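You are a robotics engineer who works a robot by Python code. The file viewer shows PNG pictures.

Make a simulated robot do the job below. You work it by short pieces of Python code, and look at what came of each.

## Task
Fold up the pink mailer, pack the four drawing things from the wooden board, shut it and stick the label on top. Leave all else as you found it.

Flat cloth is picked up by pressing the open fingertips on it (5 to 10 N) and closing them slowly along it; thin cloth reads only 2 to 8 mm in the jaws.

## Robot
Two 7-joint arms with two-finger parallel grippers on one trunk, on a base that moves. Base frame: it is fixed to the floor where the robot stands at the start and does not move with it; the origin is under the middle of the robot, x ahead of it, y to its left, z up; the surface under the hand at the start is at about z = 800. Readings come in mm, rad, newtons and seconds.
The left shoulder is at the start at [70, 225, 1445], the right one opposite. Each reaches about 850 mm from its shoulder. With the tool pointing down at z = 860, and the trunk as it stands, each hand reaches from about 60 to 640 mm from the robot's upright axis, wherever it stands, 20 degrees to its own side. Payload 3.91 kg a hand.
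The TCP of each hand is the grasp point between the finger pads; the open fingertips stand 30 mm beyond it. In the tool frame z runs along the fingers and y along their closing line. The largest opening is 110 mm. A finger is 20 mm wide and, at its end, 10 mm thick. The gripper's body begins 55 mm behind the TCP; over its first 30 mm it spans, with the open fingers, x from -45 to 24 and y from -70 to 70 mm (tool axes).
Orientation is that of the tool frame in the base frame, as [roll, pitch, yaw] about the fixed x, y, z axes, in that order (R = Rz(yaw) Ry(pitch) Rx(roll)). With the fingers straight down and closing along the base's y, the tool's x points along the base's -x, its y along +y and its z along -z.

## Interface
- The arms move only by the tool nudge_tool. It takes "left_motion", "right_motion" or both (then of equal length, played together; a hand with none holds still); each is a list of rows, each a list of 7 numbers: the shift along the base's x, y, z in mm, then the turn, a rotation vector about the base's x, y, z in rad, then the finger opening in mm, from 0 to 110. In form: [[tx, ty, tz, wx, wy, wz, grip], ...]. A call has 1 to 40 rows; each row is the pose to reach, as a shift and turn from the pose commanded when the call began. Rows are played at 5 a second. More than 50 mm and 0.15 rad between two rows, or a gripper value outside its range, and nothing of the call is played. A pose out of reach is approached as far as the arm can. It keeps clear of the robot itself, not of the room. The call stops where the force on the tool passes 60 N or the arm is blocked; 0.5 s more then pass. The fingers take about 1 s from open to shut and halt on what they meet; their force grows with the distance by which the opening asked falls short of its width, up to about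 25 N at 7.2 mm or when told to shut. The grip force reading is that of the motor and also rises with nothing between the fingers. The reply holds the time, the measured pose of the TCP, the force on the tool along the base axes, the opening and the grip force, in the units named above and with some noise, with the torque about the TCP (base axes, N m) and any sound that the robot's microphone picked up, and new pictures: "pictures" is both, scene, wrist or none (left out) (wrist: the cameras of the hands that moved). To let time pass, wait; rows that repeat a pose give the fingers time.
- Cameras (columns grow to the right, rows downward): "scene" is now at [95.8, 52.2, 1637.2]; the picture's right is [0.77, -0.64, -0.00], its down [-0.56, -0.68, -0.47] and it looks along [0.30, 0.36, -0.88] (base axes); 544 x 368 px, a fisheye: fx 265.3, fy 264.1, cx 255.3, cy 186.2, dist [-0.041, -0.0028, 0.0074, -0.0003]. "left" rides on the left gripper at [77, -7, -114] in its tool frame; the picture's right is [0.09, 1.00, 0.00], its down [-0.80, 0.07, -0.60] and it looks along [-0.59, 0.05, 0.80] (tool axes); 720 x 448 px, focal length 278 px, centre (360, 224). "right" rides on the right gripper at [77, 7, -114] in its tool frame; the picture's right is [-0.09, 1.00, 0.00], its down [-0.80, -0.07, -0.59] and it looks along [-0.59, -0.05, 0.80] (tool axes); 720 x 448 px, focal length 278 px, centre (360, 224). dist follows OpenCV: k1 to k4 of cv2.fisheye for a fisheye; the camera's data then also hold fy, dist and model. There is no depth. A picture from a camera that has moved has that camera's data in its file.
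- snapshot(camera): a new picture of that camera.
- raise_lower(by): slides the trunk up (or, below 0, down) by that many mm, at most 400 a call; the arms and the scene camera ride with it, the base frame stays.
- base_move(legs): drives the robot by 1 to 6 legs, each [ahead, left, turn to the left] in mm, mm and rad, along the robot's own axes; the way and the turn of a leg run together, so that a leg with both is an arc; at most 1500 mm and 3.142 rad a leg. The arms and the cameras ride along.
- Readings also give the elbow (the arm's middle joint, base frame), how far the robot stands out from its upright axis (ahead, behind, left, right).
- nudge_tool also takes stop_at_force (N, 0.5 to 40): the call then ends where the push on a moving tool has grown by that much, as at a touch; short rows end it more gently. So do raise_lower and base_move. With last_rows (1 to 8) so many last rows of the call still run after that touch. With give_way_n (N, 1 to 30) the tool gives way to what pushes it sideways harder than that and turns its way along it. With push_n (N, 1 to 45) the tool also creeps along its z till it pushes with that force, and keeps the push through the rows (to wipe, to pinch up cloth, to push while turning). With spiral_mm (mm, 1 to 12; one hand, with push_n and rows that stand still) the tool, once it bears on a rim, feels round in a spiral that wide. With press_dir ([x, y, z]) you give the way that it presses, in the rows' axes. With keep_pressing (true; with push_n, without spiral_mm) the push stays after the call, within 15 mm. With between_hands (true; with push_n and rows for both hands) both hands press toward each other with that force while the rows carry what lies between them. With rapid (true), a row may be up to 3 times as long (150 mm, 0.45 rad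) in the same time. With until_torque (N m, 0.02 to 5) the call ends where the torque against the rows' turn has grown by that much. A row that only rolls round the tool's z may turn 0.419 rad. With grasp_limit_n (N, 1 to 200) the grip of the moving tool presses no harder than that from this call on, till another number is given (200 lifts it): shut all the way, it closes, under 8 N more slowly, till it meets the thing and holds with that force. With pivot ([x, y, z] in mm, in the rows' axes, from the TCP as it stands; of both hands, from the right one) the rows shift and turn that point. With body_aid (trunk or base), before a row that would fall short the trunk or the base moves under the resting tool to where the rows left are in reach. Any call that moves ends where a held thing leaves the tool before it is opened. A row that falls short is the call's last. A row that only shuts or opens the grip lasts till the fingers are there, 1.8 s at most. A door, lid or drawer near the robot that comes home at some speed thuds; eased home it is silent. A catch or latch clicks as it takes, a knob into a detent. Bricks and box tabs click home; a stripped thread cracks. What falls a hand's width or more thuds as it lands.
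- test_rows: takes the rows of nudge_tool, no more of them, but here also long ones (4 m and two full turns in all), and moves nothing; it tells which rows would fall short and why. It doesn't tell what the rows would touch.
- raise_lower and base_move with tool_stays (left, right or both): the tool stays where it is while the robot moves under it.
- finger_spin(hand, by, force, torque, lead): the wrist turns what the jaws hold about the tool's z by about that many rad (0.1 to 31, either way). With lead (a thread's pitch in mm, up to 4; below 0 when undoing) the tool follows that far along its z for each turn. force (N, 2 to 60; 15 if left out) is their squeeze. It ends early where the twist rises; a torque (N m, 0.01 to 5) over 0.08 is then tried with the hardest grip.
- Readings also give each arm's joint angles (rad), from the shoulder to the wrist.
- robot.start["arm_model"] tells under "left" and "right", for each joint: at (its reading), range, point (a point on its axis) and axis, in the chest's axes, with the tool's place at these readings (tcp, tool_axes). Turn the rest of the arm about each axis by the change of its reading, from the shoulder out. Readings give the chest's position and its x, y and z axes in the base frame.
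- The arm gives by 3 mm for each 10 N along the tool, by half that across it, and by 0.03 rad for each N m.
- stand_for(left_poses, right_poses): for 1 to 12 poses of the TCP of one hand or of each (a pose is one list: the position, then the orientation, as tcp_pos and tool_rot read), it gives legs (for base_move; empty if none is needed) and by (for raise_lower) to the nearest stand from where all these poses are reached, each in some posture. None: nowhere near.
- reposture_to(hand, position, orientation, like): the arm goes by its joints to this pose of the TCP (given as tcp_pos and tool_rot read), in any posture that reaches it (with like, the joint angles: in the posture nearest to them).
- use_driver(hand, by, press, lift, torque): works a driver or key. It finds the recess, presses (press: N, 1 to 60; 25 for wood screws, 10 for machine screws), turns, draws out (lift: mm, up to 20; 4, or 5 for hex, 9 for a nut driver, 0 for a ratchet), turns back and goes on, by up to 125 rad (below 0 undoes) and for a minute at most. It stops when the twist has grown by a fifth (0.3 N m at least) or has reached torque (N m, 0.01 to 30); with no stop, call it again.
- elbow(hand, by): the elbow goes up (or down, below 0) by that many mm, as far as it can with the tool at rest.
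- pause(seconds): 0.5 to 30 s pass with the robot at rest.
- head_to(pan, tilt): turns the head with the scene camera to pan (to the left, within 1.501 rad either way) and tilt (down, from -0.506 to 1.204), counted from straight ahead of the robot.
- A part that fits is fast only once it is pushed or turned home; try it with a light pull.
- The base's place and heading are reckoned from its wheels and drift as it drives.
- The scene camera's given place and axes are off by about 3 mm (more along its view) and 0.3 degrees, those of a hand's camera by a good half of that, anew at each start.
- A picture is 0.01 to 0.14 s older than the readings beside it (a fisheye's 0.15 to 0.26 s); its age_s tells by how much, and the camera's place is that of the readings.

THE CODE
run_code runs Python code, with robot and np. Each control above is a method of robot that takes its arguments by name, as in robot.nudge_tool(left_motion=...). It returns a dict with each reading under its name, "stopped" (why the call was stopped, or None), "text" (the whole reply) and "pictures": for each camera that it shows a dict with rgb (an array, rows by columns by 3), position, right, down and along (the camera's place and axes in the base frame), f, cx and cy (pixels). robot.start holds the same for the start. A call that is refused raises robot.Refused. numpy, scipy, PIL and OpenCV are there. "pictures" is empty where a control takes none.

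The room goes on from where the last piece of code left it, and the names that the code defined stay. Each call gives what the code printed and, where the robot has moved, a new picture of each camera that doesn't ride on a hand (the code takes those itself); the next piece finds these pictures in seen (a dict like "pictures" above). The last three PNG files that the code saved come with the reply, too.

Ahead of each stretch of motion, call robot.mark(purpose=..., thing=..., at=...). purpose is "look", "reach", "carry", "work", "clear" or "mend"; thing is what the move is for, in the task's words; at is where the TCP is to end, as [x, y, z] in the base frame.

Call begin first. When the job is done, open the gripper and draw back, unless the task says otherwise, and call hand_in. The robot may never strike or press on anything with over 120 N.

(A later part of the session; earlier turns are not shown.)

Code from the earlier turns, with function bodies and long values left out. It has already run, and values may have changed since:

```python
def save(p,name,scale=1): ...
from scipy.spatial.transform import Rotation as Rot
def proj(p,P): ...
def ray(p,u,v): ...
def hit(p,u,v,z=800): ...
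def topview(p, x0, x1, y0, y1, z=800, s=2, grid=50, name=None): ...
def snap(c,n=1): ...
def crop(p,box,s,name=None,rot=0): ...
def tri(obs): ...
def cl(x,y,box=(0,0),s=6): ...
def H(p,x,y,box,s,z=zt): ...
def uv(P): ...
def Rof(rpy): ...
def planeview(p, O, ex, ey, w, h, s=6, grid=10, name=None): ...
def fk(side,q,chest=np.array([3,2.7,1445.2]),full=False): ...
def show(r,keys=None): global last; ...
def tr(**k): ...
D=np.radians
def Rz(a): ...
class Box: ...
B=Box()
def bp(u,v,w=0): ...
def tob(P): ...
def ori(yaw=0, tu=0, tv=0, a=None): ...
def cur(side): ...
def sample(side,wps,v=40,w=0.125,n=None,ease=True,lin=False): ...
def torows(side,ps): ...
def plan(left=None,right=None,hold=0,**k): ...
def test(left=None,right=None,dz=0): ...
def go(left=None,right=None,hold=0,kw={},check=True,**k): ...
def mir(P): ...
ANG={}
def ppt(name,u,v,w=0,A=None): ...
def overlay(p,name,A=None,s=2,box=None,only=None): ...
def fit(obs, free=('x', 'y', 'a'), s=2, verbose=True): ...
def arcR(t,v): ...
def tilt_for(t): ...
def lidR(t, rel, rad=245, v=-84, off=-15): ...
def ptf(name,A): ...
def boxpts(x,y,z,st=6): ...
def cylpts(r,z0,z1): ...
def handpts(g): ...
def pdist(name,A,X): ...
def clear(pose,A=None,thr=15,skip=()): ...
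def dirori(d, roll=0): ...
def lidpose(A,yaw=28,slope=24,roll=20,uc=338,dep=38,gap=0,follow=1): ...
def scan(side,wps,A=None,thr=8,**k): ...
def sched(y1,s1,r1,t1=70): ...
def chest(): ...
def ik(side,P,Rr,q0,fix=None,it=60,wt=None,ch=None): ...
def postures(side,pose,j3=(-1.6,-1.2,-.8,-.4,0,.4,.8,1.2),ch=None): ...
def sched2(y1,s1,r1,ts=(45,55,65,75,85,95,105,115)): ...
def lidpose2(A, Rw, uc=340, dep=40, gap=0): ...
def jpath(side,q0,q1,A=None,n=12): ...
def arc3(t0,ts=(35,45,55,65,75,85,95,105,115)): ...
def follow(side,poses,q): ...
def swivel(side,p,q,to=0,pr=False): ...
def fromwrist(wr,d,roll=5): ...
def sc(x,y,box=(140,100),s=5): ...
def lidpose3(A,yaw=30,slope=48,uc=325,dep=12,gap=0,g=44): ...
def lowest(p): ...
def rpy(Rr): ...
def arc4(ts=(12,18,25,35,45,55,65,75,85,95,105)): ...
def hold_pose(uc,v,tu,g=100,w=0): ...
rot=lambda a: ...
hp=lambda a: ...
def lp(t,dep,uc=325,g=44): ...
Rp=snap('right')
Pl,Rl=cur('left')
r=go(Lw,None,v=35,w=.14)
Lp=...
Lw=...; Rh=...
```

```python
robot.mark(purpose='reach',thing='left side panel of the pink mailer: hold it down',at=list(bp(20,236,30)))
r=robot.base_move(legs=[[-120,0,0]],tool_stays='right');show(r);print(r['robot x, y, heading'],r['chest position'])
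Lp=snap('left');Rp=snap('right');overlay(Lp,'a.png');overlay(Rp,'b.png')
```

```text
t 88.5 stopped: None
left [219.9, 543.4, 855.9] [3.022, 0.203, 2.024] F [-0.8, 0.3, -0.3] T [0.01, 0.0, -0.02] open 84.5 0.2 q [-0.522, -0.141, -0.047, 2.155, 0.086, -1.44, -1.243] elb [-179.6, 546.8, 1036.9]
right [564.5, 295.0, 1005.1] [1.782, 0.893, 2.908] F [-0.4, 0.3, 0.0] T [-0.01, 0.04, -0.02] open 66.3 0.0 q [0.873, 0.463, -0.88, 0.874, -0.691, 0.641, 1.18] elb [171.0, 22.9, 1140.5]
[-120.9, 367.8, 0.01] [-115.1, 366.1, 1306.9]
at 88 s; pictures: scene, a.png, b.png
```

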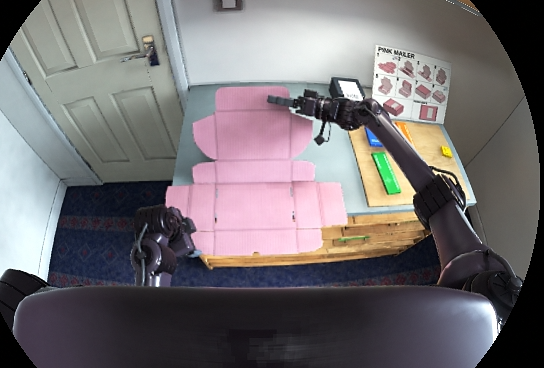

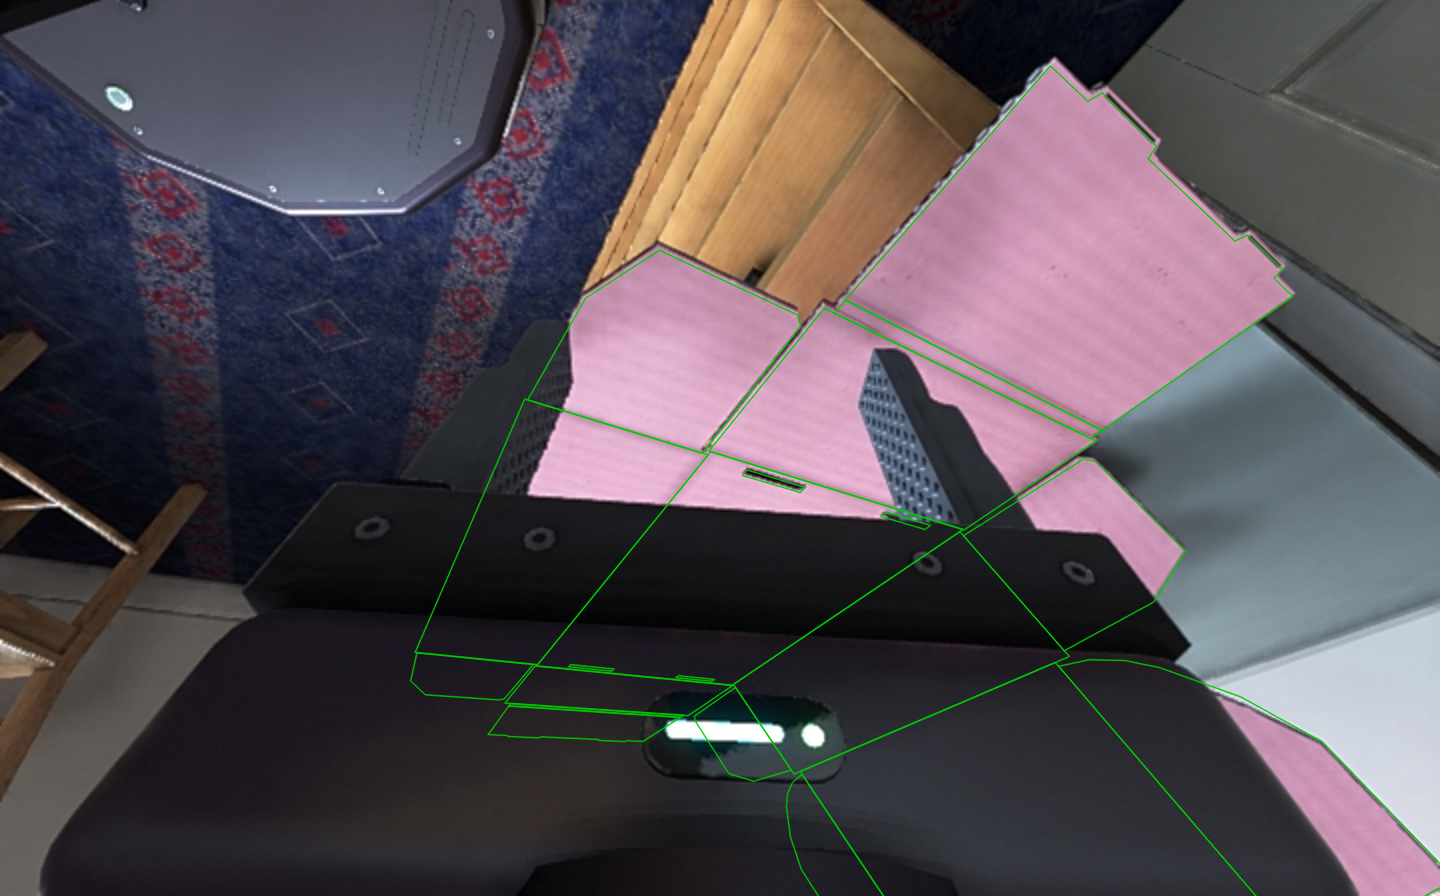

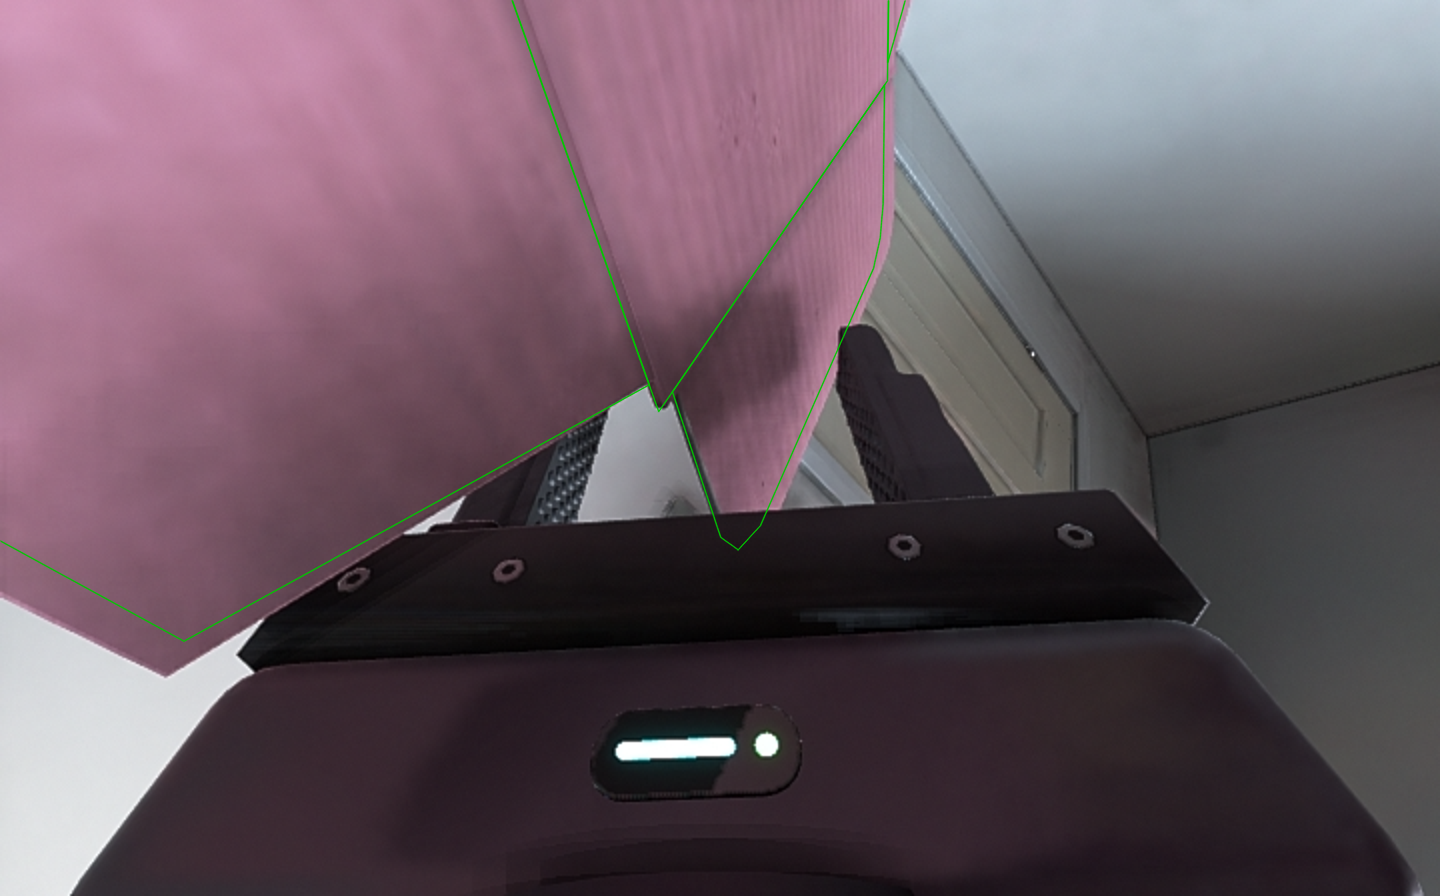

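```python
Rh=ori(-90,0,0)
Lw=[(bp(-30,215,28),ori(-80,5,-2),80),(bp(14,234,20),Rh,80),(bp(20,236,5),Rh,80,8)]
r=go(Lw,None,v=32,w=.12)
Pl,Rl=cur('left')
r=go([(bp(20,236,-4),Rh,80)],v=3,ease=False,hold=3,kw=dict(push_n=25,press_dir=[0,0,-1],keep_pressing=True))
def lp2(t,dep=32,uc=324):
    s=np.interp(t,[54,90,150,172],[24,22,0,-8]);g=np.interp(t,[54,90,130,160],[60,44,30,20]);y=np.interp(t,[45,95],[12,4])
    if s>=0: return lidpose3({'Bk':t},yaw=y,slope=s,uc=uc,dep=dep,g=g)
    P,Rr,_=lidpose3({'Bk':t},yaw=y,slope=s,uc=uc,dep=dep,g=g)
    n=(Rz(B.a)@ptf('lid',{'Bk':t})[0])[:,2]
    return P-n*dep*np.sin(D(-s)),Rr,g
ts=(60,70,80,90,100,110,120,130,140,150,160,170,178)
PL=cur('left')+(80,)
for t in ts[4:]: print(t,clear(lp2(t),{'Bk':t},12),clear(PL,{'Bk':t},25,skip=('IL','SL')))
print(test(None,[lp2(t) for t in ts]))
```

```text
rows 8
t 90.4 stopped: None
left [348.5, 608.7, 839.1] [3.137, 0.0, 1.605] F [-0.2, -0.3, -0.4] T [0.01, 0.01, 0.02] open 80.1 0.0 q [0.052, -0.01, 0.065, 1.641, -0.108, -1.682, -1.499] elb [-14.9, 590.9, 1007.5]
right [564.6, 294.9, 1005.1] [1.782, 0.895, 2.908] F [-0.6, 0.1, 0.3] T [-0.03, 0.01, -0.01] open 66.3 0.1 q [0.867, 0.466, -0.876, 0.883, -0.691, 0.637, 1.18] elb [169.6, 22.0, 1139.6]
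  > left joints allow a turn about the tool's z of: [2.443, -1.396]
  tip left [ 19.8 237.1   5.8]
rows 7
t 92.0 stopped: None
left [349.5, 607.7, 832.3] [-3.141, -0.008, 1.608] F [-8.8, 4.4, 26.0] T [0.06, 0.26, -0.01] open 80.4 1.0 q [0.065, 0.0, 0.054, 1.6, -0.108, -1.665, -1.489] elb [-10.1, 593.0, 1010.6]
right [563.7, 293.9, 1005.8] [1.78, 0.895, 2.908] F [-0.1, -0.3, -0.3] T [-0.01, 0.01, 0.02] open 66.3 0.1 q [0.876, 0.459, -0.883, 0.864, -0.691, 0.646, 1.178] elb [172.5, 23.9, 1140.5]
  > left joints allow a turn about the tool's z of: [2.618, -1.571]
  tip left [ 20.6 236.3  -1. ]
100 {'fing-lid': 9.9, 'fing-tuck': 0.4} {'body-DL': 22.2, 'wrist-DL': 16.6}
110 {'fing-lid': 9.9, 'fing-tuck': 0.3} {'body-DL': 20.1, 'wrist-DL': 17.2}
120 {'fing-lid': 9.9, 'fing-tuck': 0.3} {'body-DL': 18.8}
130 {'fing-lid': 9.9, 'fing-tuck': 0.2} {'body-DL': 17.3}
140 {'fing-lid': 9.9, 'fing-tuck': 0.1} {'body-DL': 17.2}
150 {'fing-lid': 9.9, 'fing-tuck': 0.0} {'body-DL': 18.8}
160 {'fing-lid': 10.2, 'fing-tuck': 0.0, 'body-FR': 11.9} {}
170 {'fing-lid': 11.1, 'fing-tuck': 0.0, 'body-FR': 2.2, 'cam-OR': 11.0, 'cam-SR': 8.9, 'cam-IR': 8.8} {}
178 {'fing-F': 10.8, 'fing-FR': 11.8, 'fing-lid': 11.3, 'fing-tuck': 0.0, 'body-FR': 0.0, 'cam-OR': 6.1, 'cam-SR': 0.6, 'cam-IR': 0.0} {}
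every row is in reach
at 92 s; pictures: scene
```

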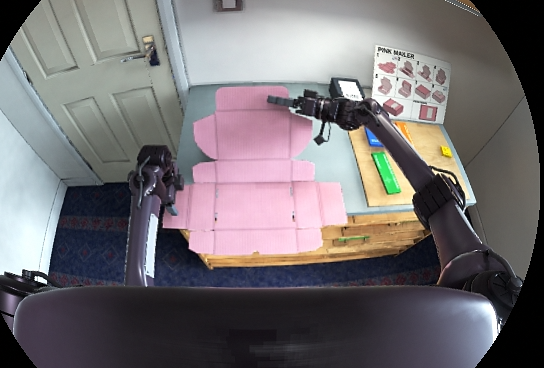

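```python
def lp2(t,dep=32,uc=324):
    s=np.interp(t,[54,90,140,172],[24,22,0,-18]);g=np.interp(t,[54,90,130,160],[60,44,30,24]);y=np.interp(t,[45,95,120,168],[12,4,3,-9])
    P,Rr,_=lidpose3({'Bk':t},yaw=y,slope=s,uc=uc,dep=dep,g=g)
    n=(Rz(B.a)@ptf('lid',{'Bk':t})[0])[:,2]
    return P-n*dep*np.sin(D(max(0,-s))),Rr,g
for t in (160,170,178): print(t,clear(lp2(t),{'Bk':t},12))
print(test(None,[lp2(t) for t in ts]))
robot.mark(purpose='work',thing='back wall of the pink mailer: break its crease',at=list(lp2(175)[0]-30*lp2(175)[1][:,2]))
r=go(None,[lp2(t) for t in (56,64,72,80,90,100,110,120,130,140,150,160)],v=30,w=.12,hold=2)
ANG.update(Bk=155,lid=7)
Lp=snap('left');Rp=snap('right');overlay(Lp,'a.png');overlay(Rp,'b.png')
```

```text
160 {'fing-lid': 6.7, 'fing-tuck': 0.0}
170 {'fing-lid': 5.7, 'fing-tuck': 0.0}
178 {'fing-F': 10.4, 'fing-lid': 5.8, 'fing-tuck': 0.0, 'body-FR': 10.9}
every row is in reach
rows 21
t 97.6 stopped: None
left [349.7, 607.6, 832.4] [-3.141, -0.01, 1.606] F [-6.0, 3.0, 23.4] T [0.05, 0.26, -0.03] open 80.6 0.5 q [0.068, 0.0, 0.054, 1.597, -0.11, -1.667, -1.489] elb [-10.5, 592.9, 1011.4]
right [181.5, 262.6, 886.0] [-1.804, 0.324, -0.091] F [-0.5, 0.2, 1.2] T [0.02, -0.01, -0.02] open 24.4 0.5 q [0.356, 1.127, -1.297, 1.785, -0.291, 0.707, -0.859] elb [8.8, -119.7, 1169.6]
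  > right joints allow a turn about the tool's z of: [4.363, -2.269]
  tip right [-157.7  -73.8   76.1]
at 98 s; pictures: scene, a.png, b.png
```

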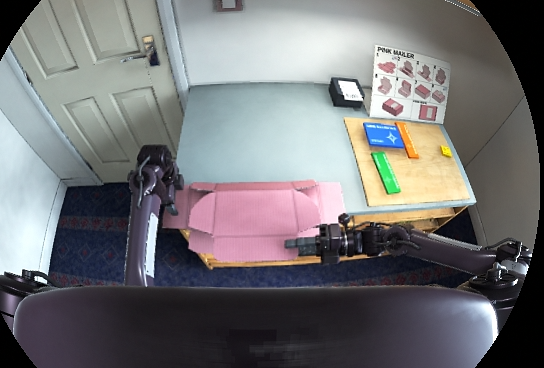

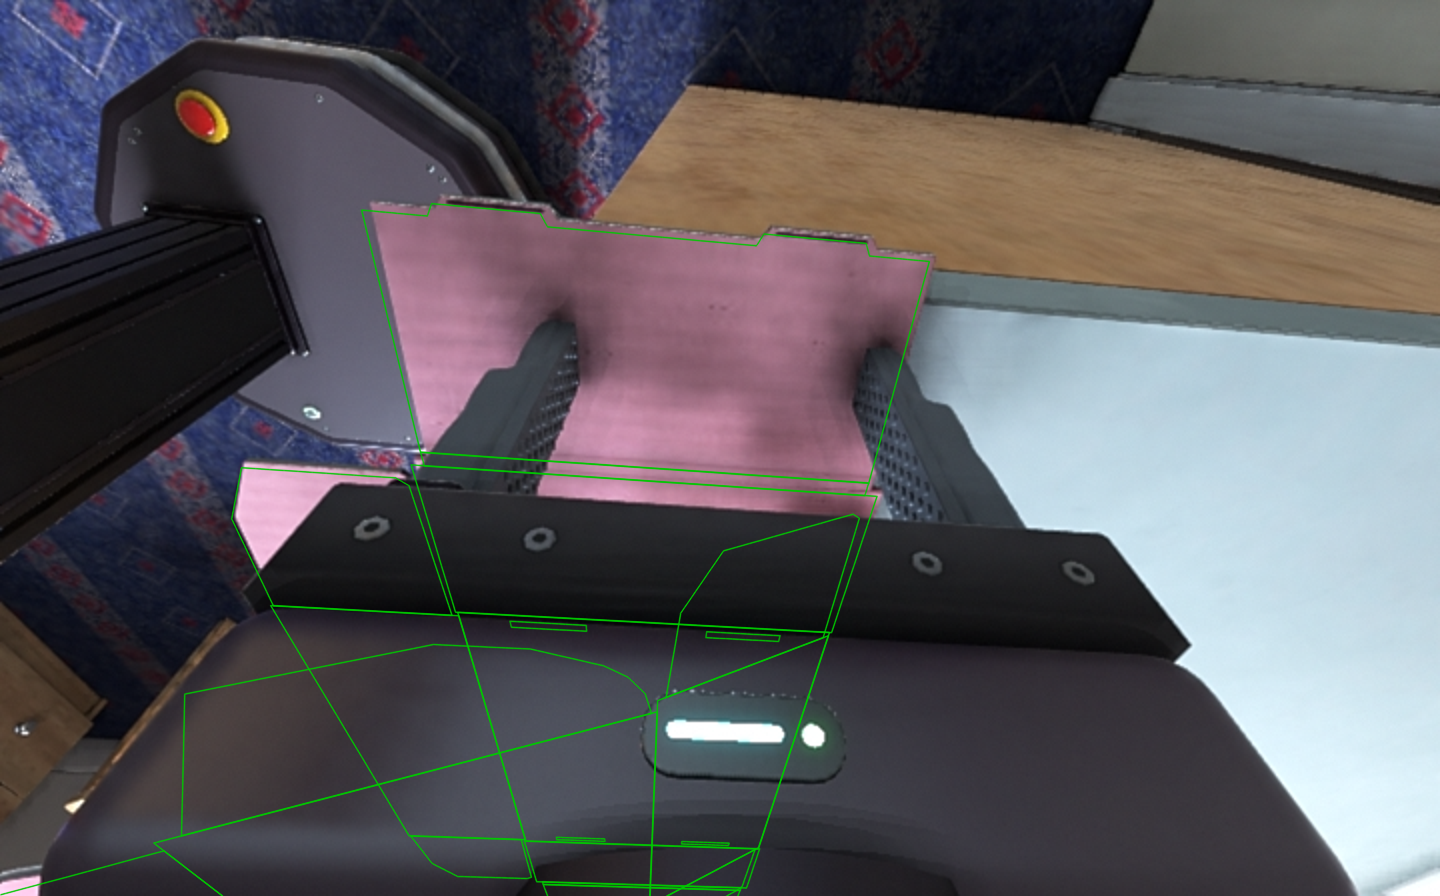

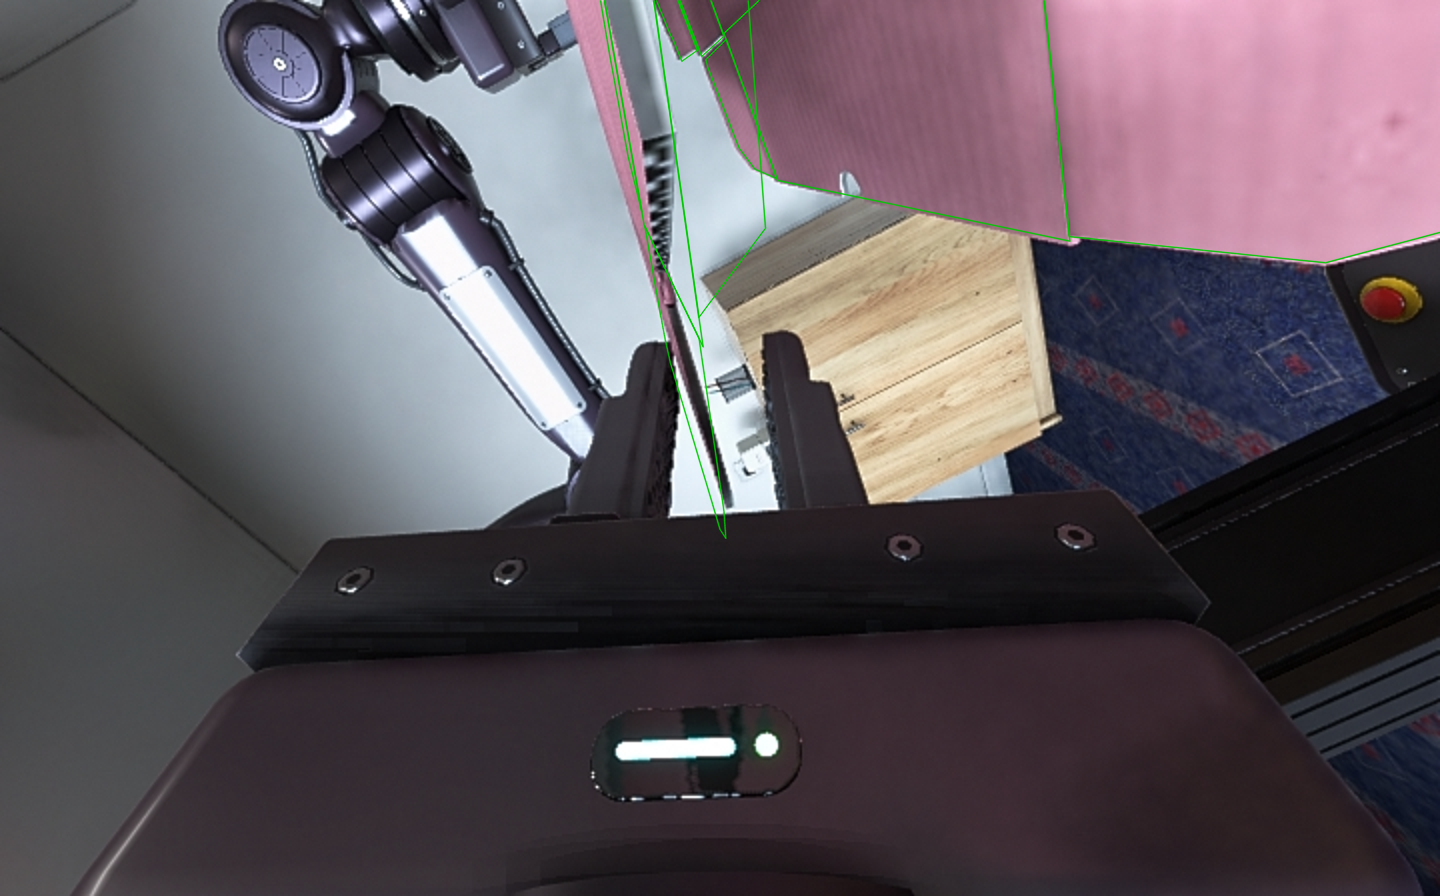

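```python
Sp=snap('scene',2)
fit([(Rp,673,135,'DR',271,-173),(Rp,676,302,'lid',303.6,-107.5),(Rp,732,506,'tuck',368,-94)],free=('Bk','lid','tuck'))
overlay(Sp,'a.png',s=6,box=(150,150,370,280));overlay(Rp,'b.png',s=4,box=(240,0,460,280))
```

```text
{'Bk': 134.5, 'lid': 36.1, 'tuck': -2.6} err mm [1.8 1.3 1. ]
at 98 s; pictures: a.png, b.png
```

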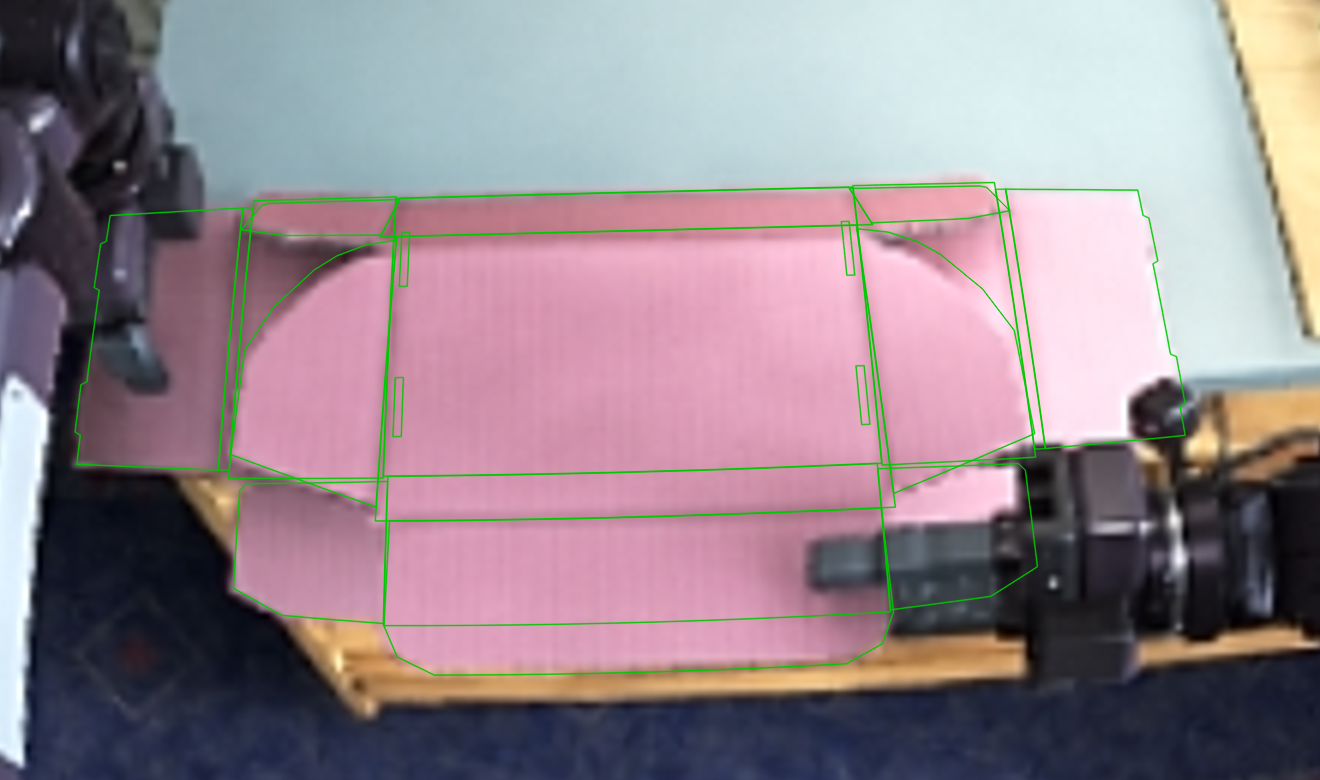

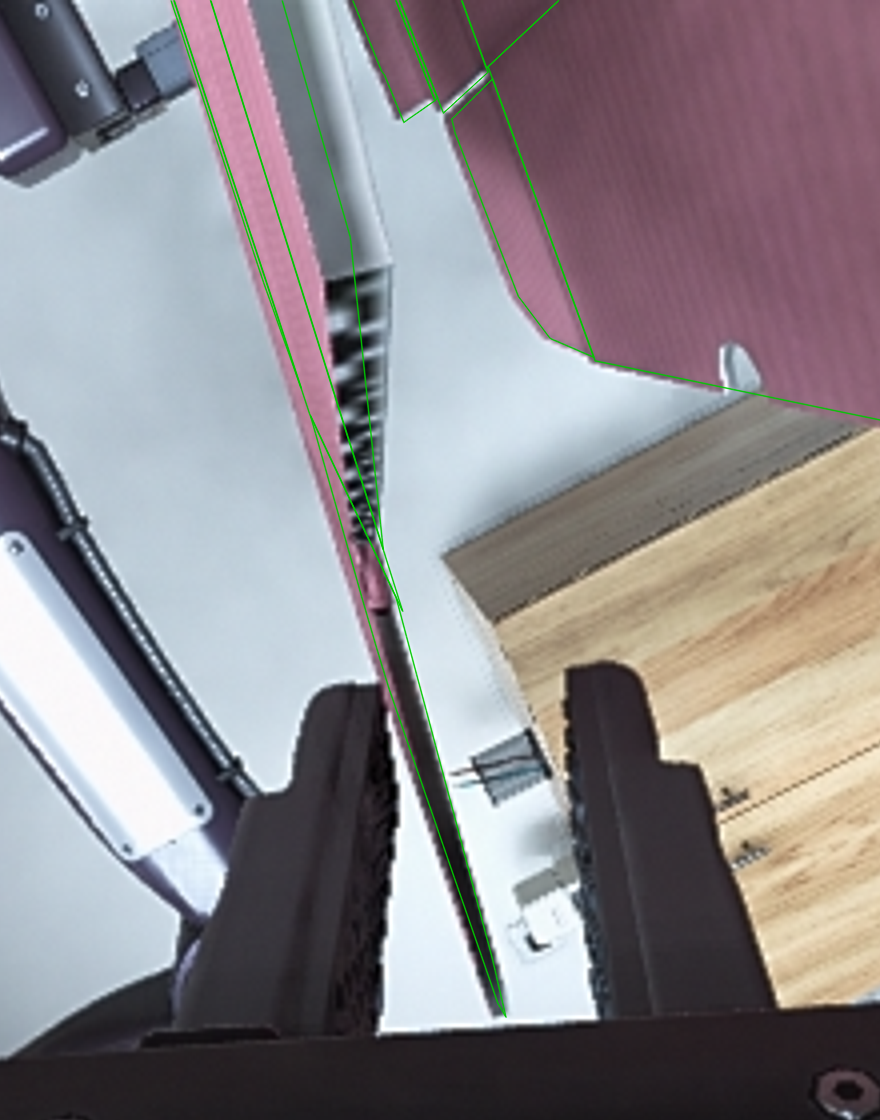

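```python
Pn,Rn=cur('right');g0=24
cf=Pn-(g0/2)*Rn[:,1];print('contact',tob(cf))
def rotw(ax,a): return Rot.from_rotvec(Rz(B.a)@np.array(ax,float)*D(a)).as_matrix()
def fing(c,Rr,g): return c+(g/2)*Rr[:,1],Rr,g
Rv=ori(180,0,5)
def sl(R1,R2,f): return Rot.from_rotvec(Rot.from_matrix(R2@R1.T).as_rotvec()*f).as_matrix()@R1
for name,Rv in dict(A=ori(180,0,5),A2=ori(150,5,10),B=ori(90,0,30),B2=ori(110,10,25),A3=ori(180,15,0)).items():
    w_=[fing(cf,sl(Rn,Rv,f),min(70,g0+f*150)) for f in (.2,.4,.6,.8,1)]+[(bp(-80,-40,70),Rv,0),(bp(25,0,56),Rv,0),(bp(10,0,10),Rv,0)]
    print(name,np.degrees(Rot.from_matrix(Rv@Rn.T).magnitude()).round(),tr(**plan(None,w_,v=30,w=.13))[:220])
    print('   ',[clear(p,None,4) for p in w_[:5]])
```

```text
contact [-153.68015014  -71.55710938   87.1955586 ]
A 75.0 every row is in reach
    [{'fing-tuck': 0.0}, {'fing-tuck': 0.0}, {'fing-tuck': 0.0}, {'fing-tuck': 0.0}, {'fing-tuck': 0.0}]
A2 67.0 every row is in reach
    [{'fing-tuck': 0.0}, {'fing-tuck': 0.0}, {'fing-tuck': 0.0}, {'fing-tuck': 0.0}, {'fing-tuck': 0.0}]
B 82.0 every row is in reach
    [{'fing-tuck': 0.0}, {'fing-tuck': 0.0}, {'fing-tuck': 0.0}, {'fing-tuck': 0.0}, {'fing-tuck': 0.0}]
B2 66.0 every row is in reach
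    [{'fing-tuck': 0.0}, {'fing-tuck': 0.0}, {'fing-tuck': 0.0}, {'fing-tuck': 0.0}, {'fing-tuck': 0.0}]
A3 83.0 every row is in reach
    [{'fing-tuck': 0.0}, {'fing-tuck': 0.0}, {'fing-tuck': 0.0}, {'fing-tuck': 0.0}, {'fing-tuck': 0.0}]
at 98 s; pictures: scene
```

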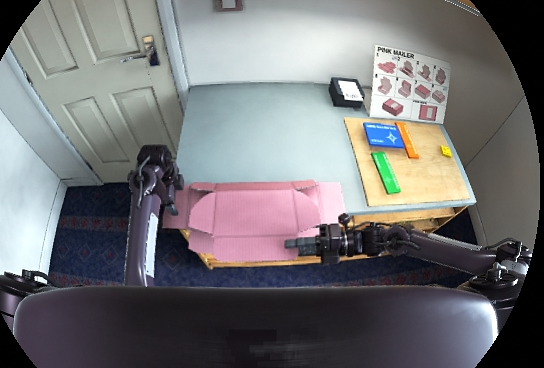

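```python
def seat(name,uf,v,A,Rr,g=0,gap=0,side=-1):
    # fingertips touch the panel's outer (side -1) or inner face at flat point uf,v
    Rp_=Rz(B.a)@ptf(name,A)[0];n=Rp_[:,2]*side
    c=ppt(name,uf,v,-3 if side<0 else 0,A)
    sx=-np.sign(n@Rr[:,0]) if abs(n@Rr[:,0])>.05 else 0;sy=-np.sign(n@Rr[:,1]) if abs(n@Rr[:,1])>.05 else 0
    off=10*sx*Rr[:,0]+(g/2+8)*sy*Rr[:,1]
    return c-off+gap*n,Rr,g
def other(p,A=None):
    X=handpts(p[2])['fing'];X=X[X[:,1]>0]@p[1].T+p[0]-30*p[1][:,2]
    return {n:round(pdist(n,ANG if A is None else A,X),1) for n in ('tuck','lid','DR')}
Rv=ori(180,0,-1.5)
w_=[fing(cf+[0,0,-1*f],sl(Rn,Rv,f),g) for f,g in ((.15,44),(.35,58),(.6,58),(.8,58),(1,58))]
print([other(p) for p in w_])
c2=cf+[0,0,-1]
w_+=[(c2+[2,3,0],Rv,0)]
for uf in (290,250,215,185,165):
    r_=uf-152.3;b=10+25*(r_/(r_+70))/.72
    w_.append(seat('lid',uf,np.interp(uf,[165,290],[0,-55]),{'Bk':137,'lid':b},Rv))
print([tob(p[0]).round() for p in w_[4:]])
robot.mark(purpose='work',thing='back wall of the pink mailer: break its crease',at=list(seat('Bk',142,0,{'Bk':170},Rv)[0]+[0,0,30]))
r=go(None,w_,v=22,w=.13,hold=2)
ANG.update(Bk=137,lid=14,tuck=0)
Rp=snap('right');overlay(Rp,'a.png');Sp=snap('scene',2);overlay(Sp,'b.png',s=6,box=(150,150,370,280))
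```

```text
[{'tuck': np.float64(28.8), 'lid': np.float64(38.8), 'DR': np.float64(43.7)}, {'tuck': np.float64(36.8), 'lid': np.float64(42.7), 'DR': np.float64(46.4)}, {'tuck': np.float64(31.3), 'lid': np.float64(34.9), 'DR': np.float64(38.5)}, {'tuck': np.float64(28.9), 'lid': np.float64(30.6), 'DR': np.float64(33.9)}, {'tuck': np.float64(28.3), 'lid': np.float64(29.1), 'DR': np.float64(31.8)}]
[array([-154., -101.,   87.]), array([-152.,  -69.,   86.]), array([-104.,  -55.,   79.]), array([-64., -37.,  76.]), array([-29., -22.,  73.]), array([ 2., -9., 67.]), array([21., -0., 60.])]
rows 27
t 103.8 stopped: None
left [349.5, 607.2, 833.2] [3.14, -0.008, 1.61] F [-5.1, 1.5, 24.3] T [-0.01, 0.27, 0.11] open 80.4 0.9 q [0.066, -0.002, 0.054, 1.602, -0.108, -1.667, -1.485] elb [-10.5, 592.9, 1011.4]
right [357.9, 374.1, 894.1] [3.113, -0.001, 0.036] F [0.2, 0.2, 1.7] T [0.03, -0.01, -0.01] open 0.1 19.2 q [1.452, 0.086, -1.918, 1.283, -1.22, -0.028, -0.384] elb [250.8, 138.2, 1263.4]
  > right joints allow a turn about the tool's z of: [3.491, -2.967]
  tip right [21.   1.4 60.8]
at 104 s; pictures: scene, a.png, b.png
```

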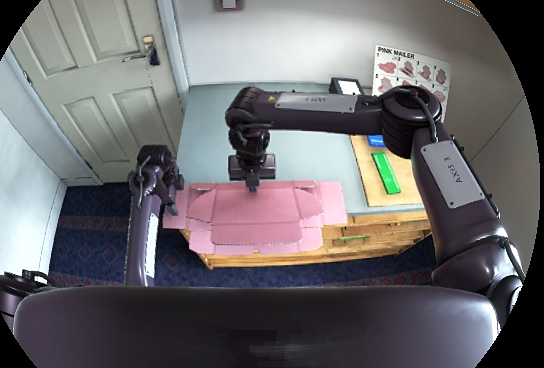

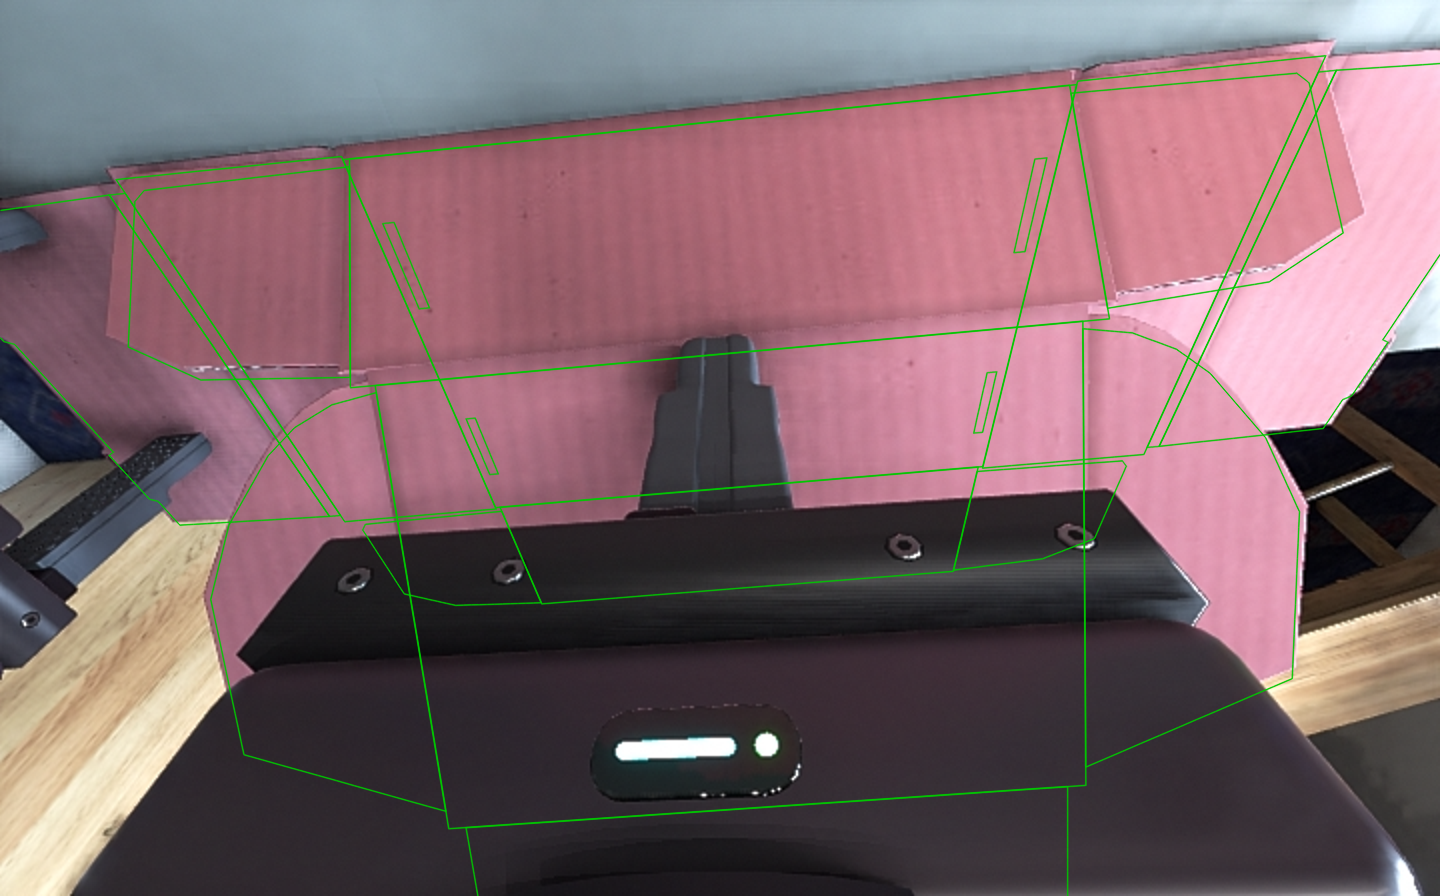

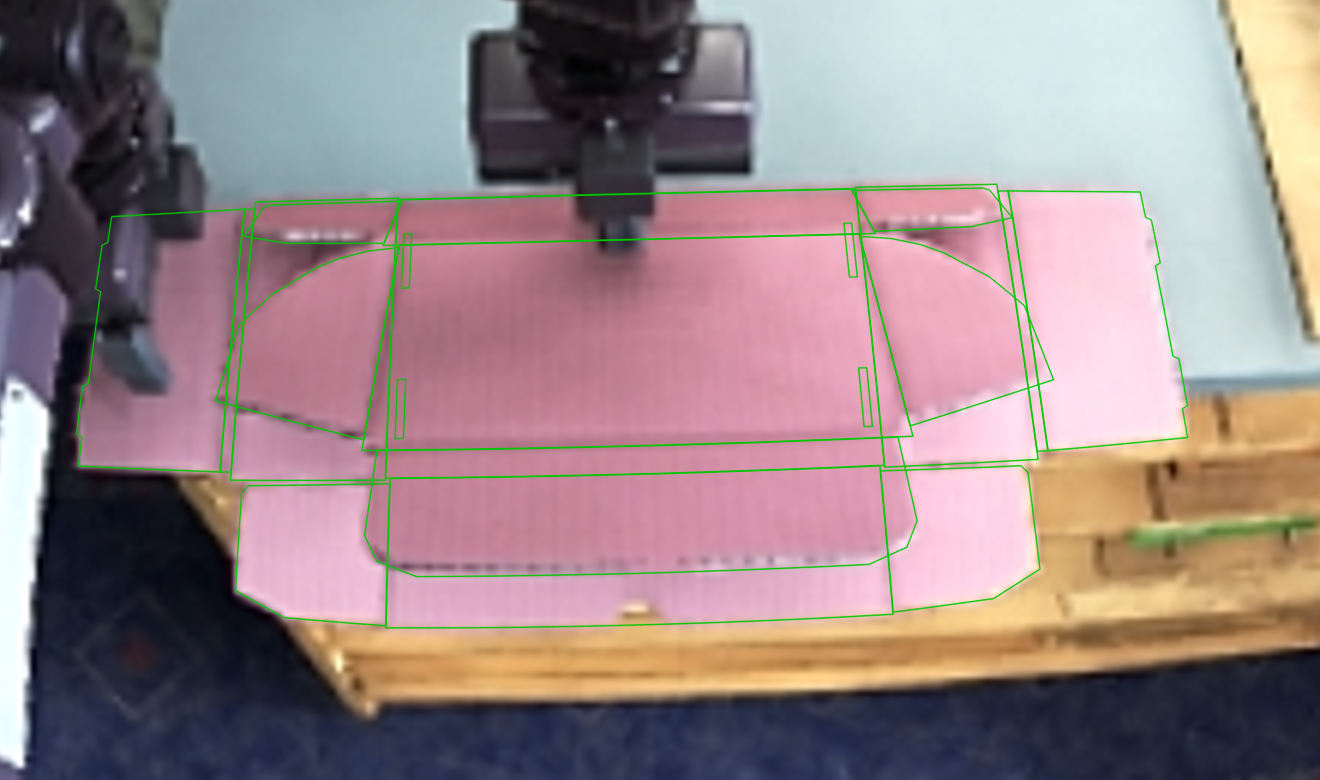

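```python
Rv=cur('right')[1]
w_=[(bp(13,1,47),Rv,0),(bp(8,1,36),Rv,0),(bp(5,1,28),Rv,0)]
r=go(None,w_,v=7,hold=3,kw=dict(stop_at_force=9))
ANG.update(Bk=161,lid=12,tuck=0)
Rp=snap('right');overlay(Rp,'a.png')
```

```text
rows 10
t 105.2 stopped: stopped in row 4 (right hand): the force on the tool changed by as much as was asked; the commanded pose now lies on the row's line, as far along as the tool got
left [349.5, 607.2, 833.2] [3.14, -0.008, 1.61] F [-3.6, 2.0, 25.0] T [-0.04, 0.3, 0.14] open 80.4 0.6 q [0.066, -0.002, 0.054, 1.6, -0.108, -1.667, -1.485] elb [-10.5, 592.9, 1011.4]
right [353.0, 372.6, 888.5] [3.112, 0.0, 0.038] F [0.5, -0.2, 5.8] T [0.02, 0.03, -0.01] open 0.1 19.7 q [1.442, 0.086, -1.922, 1.286, -1.216, -0.038, -0.38] elb [247.7, 136.7, 1259.0]
  > right joints allow a turn about the tool's z of: [3.491, -2.967]
  > stopped in row 4 (right hand): the force on the tool changed by as much as was asked; the commanded pose now lies on the row's line, as far along as the tool got
  tip right [16.   0.1 55.2]
at 105 s; pictures: scene, a.png
```

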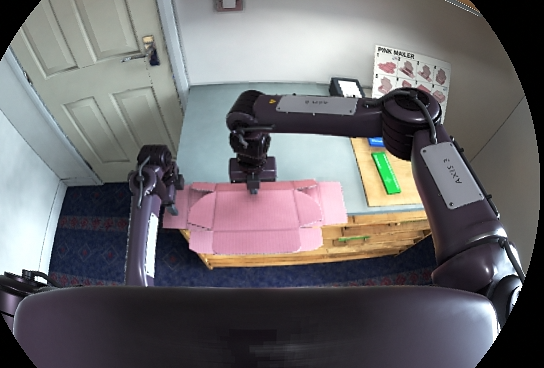

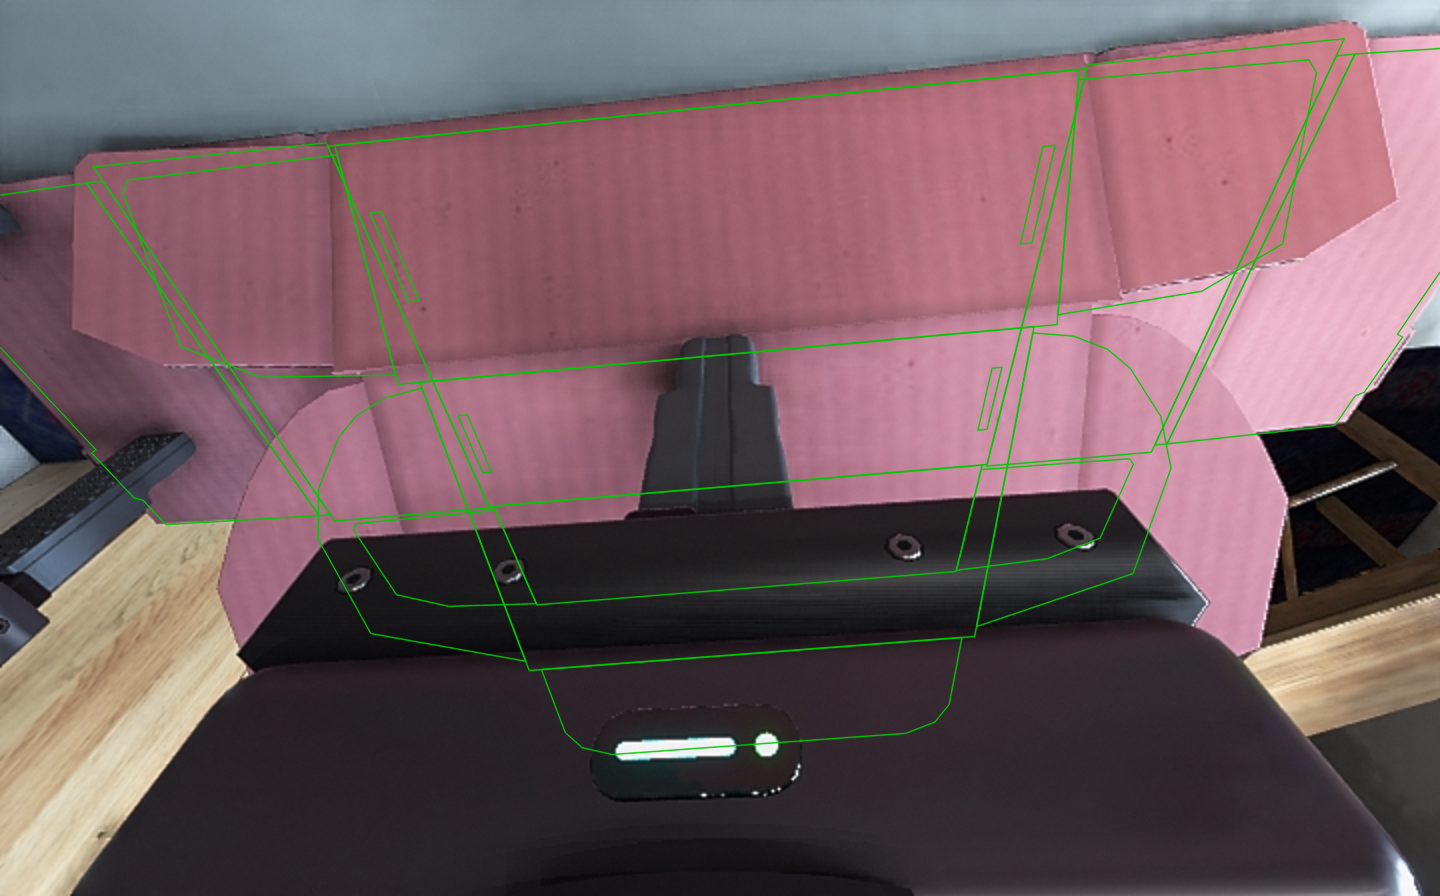

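```python
ANG.update(Bk=140,lid=20,BR=0,BL=0)
ob=[(Rp,1396,200,'BR',132.6,-187,-3),(Rp,1303,259,'BR',145.5,-163,-3),(Rp,1120,292,'BR',149,-115.3,-3),(Rp,1366,30,'BR',83.6,-187,-3),(Rp,73,329,'BL',132.6,187,-3),(Rp,163,365,'BL',145.5,163,-3),(Rp,332,366,'BL',149,115.3,-3),(Rp,76,166,'BL',83.6,187,-3),(Rp,1288,503,'DR',216,-173,-3),(Rp,218,588,'DL',216,173,-3),(Rp,1260,648,'DR',271,-173,-3),(Rp,1340,424,'IR',-70.6,-272),(Rp,163,523,'IL',-70.6,272)]
fit(ob,free=('Bk','lid','BR','BL','x','y','a'))
overlay(Rp,'a.png')
crop(Rp,(500,0,720,170),7,'b.png')
```

```text
{'Bk': 139.4, 'lid': 20.2, 'BR': -5.7, 'BL': -5.4, 'x': 338.8, 'y': 371.1, 'a': 2.0} err mm [0.2 0.5 0.4 0.4 0.4 0.3 0.3 0.4 1.1 0.3 0.9 1.3 0.4]
at 105 s; pictures: a.png, b.png
```

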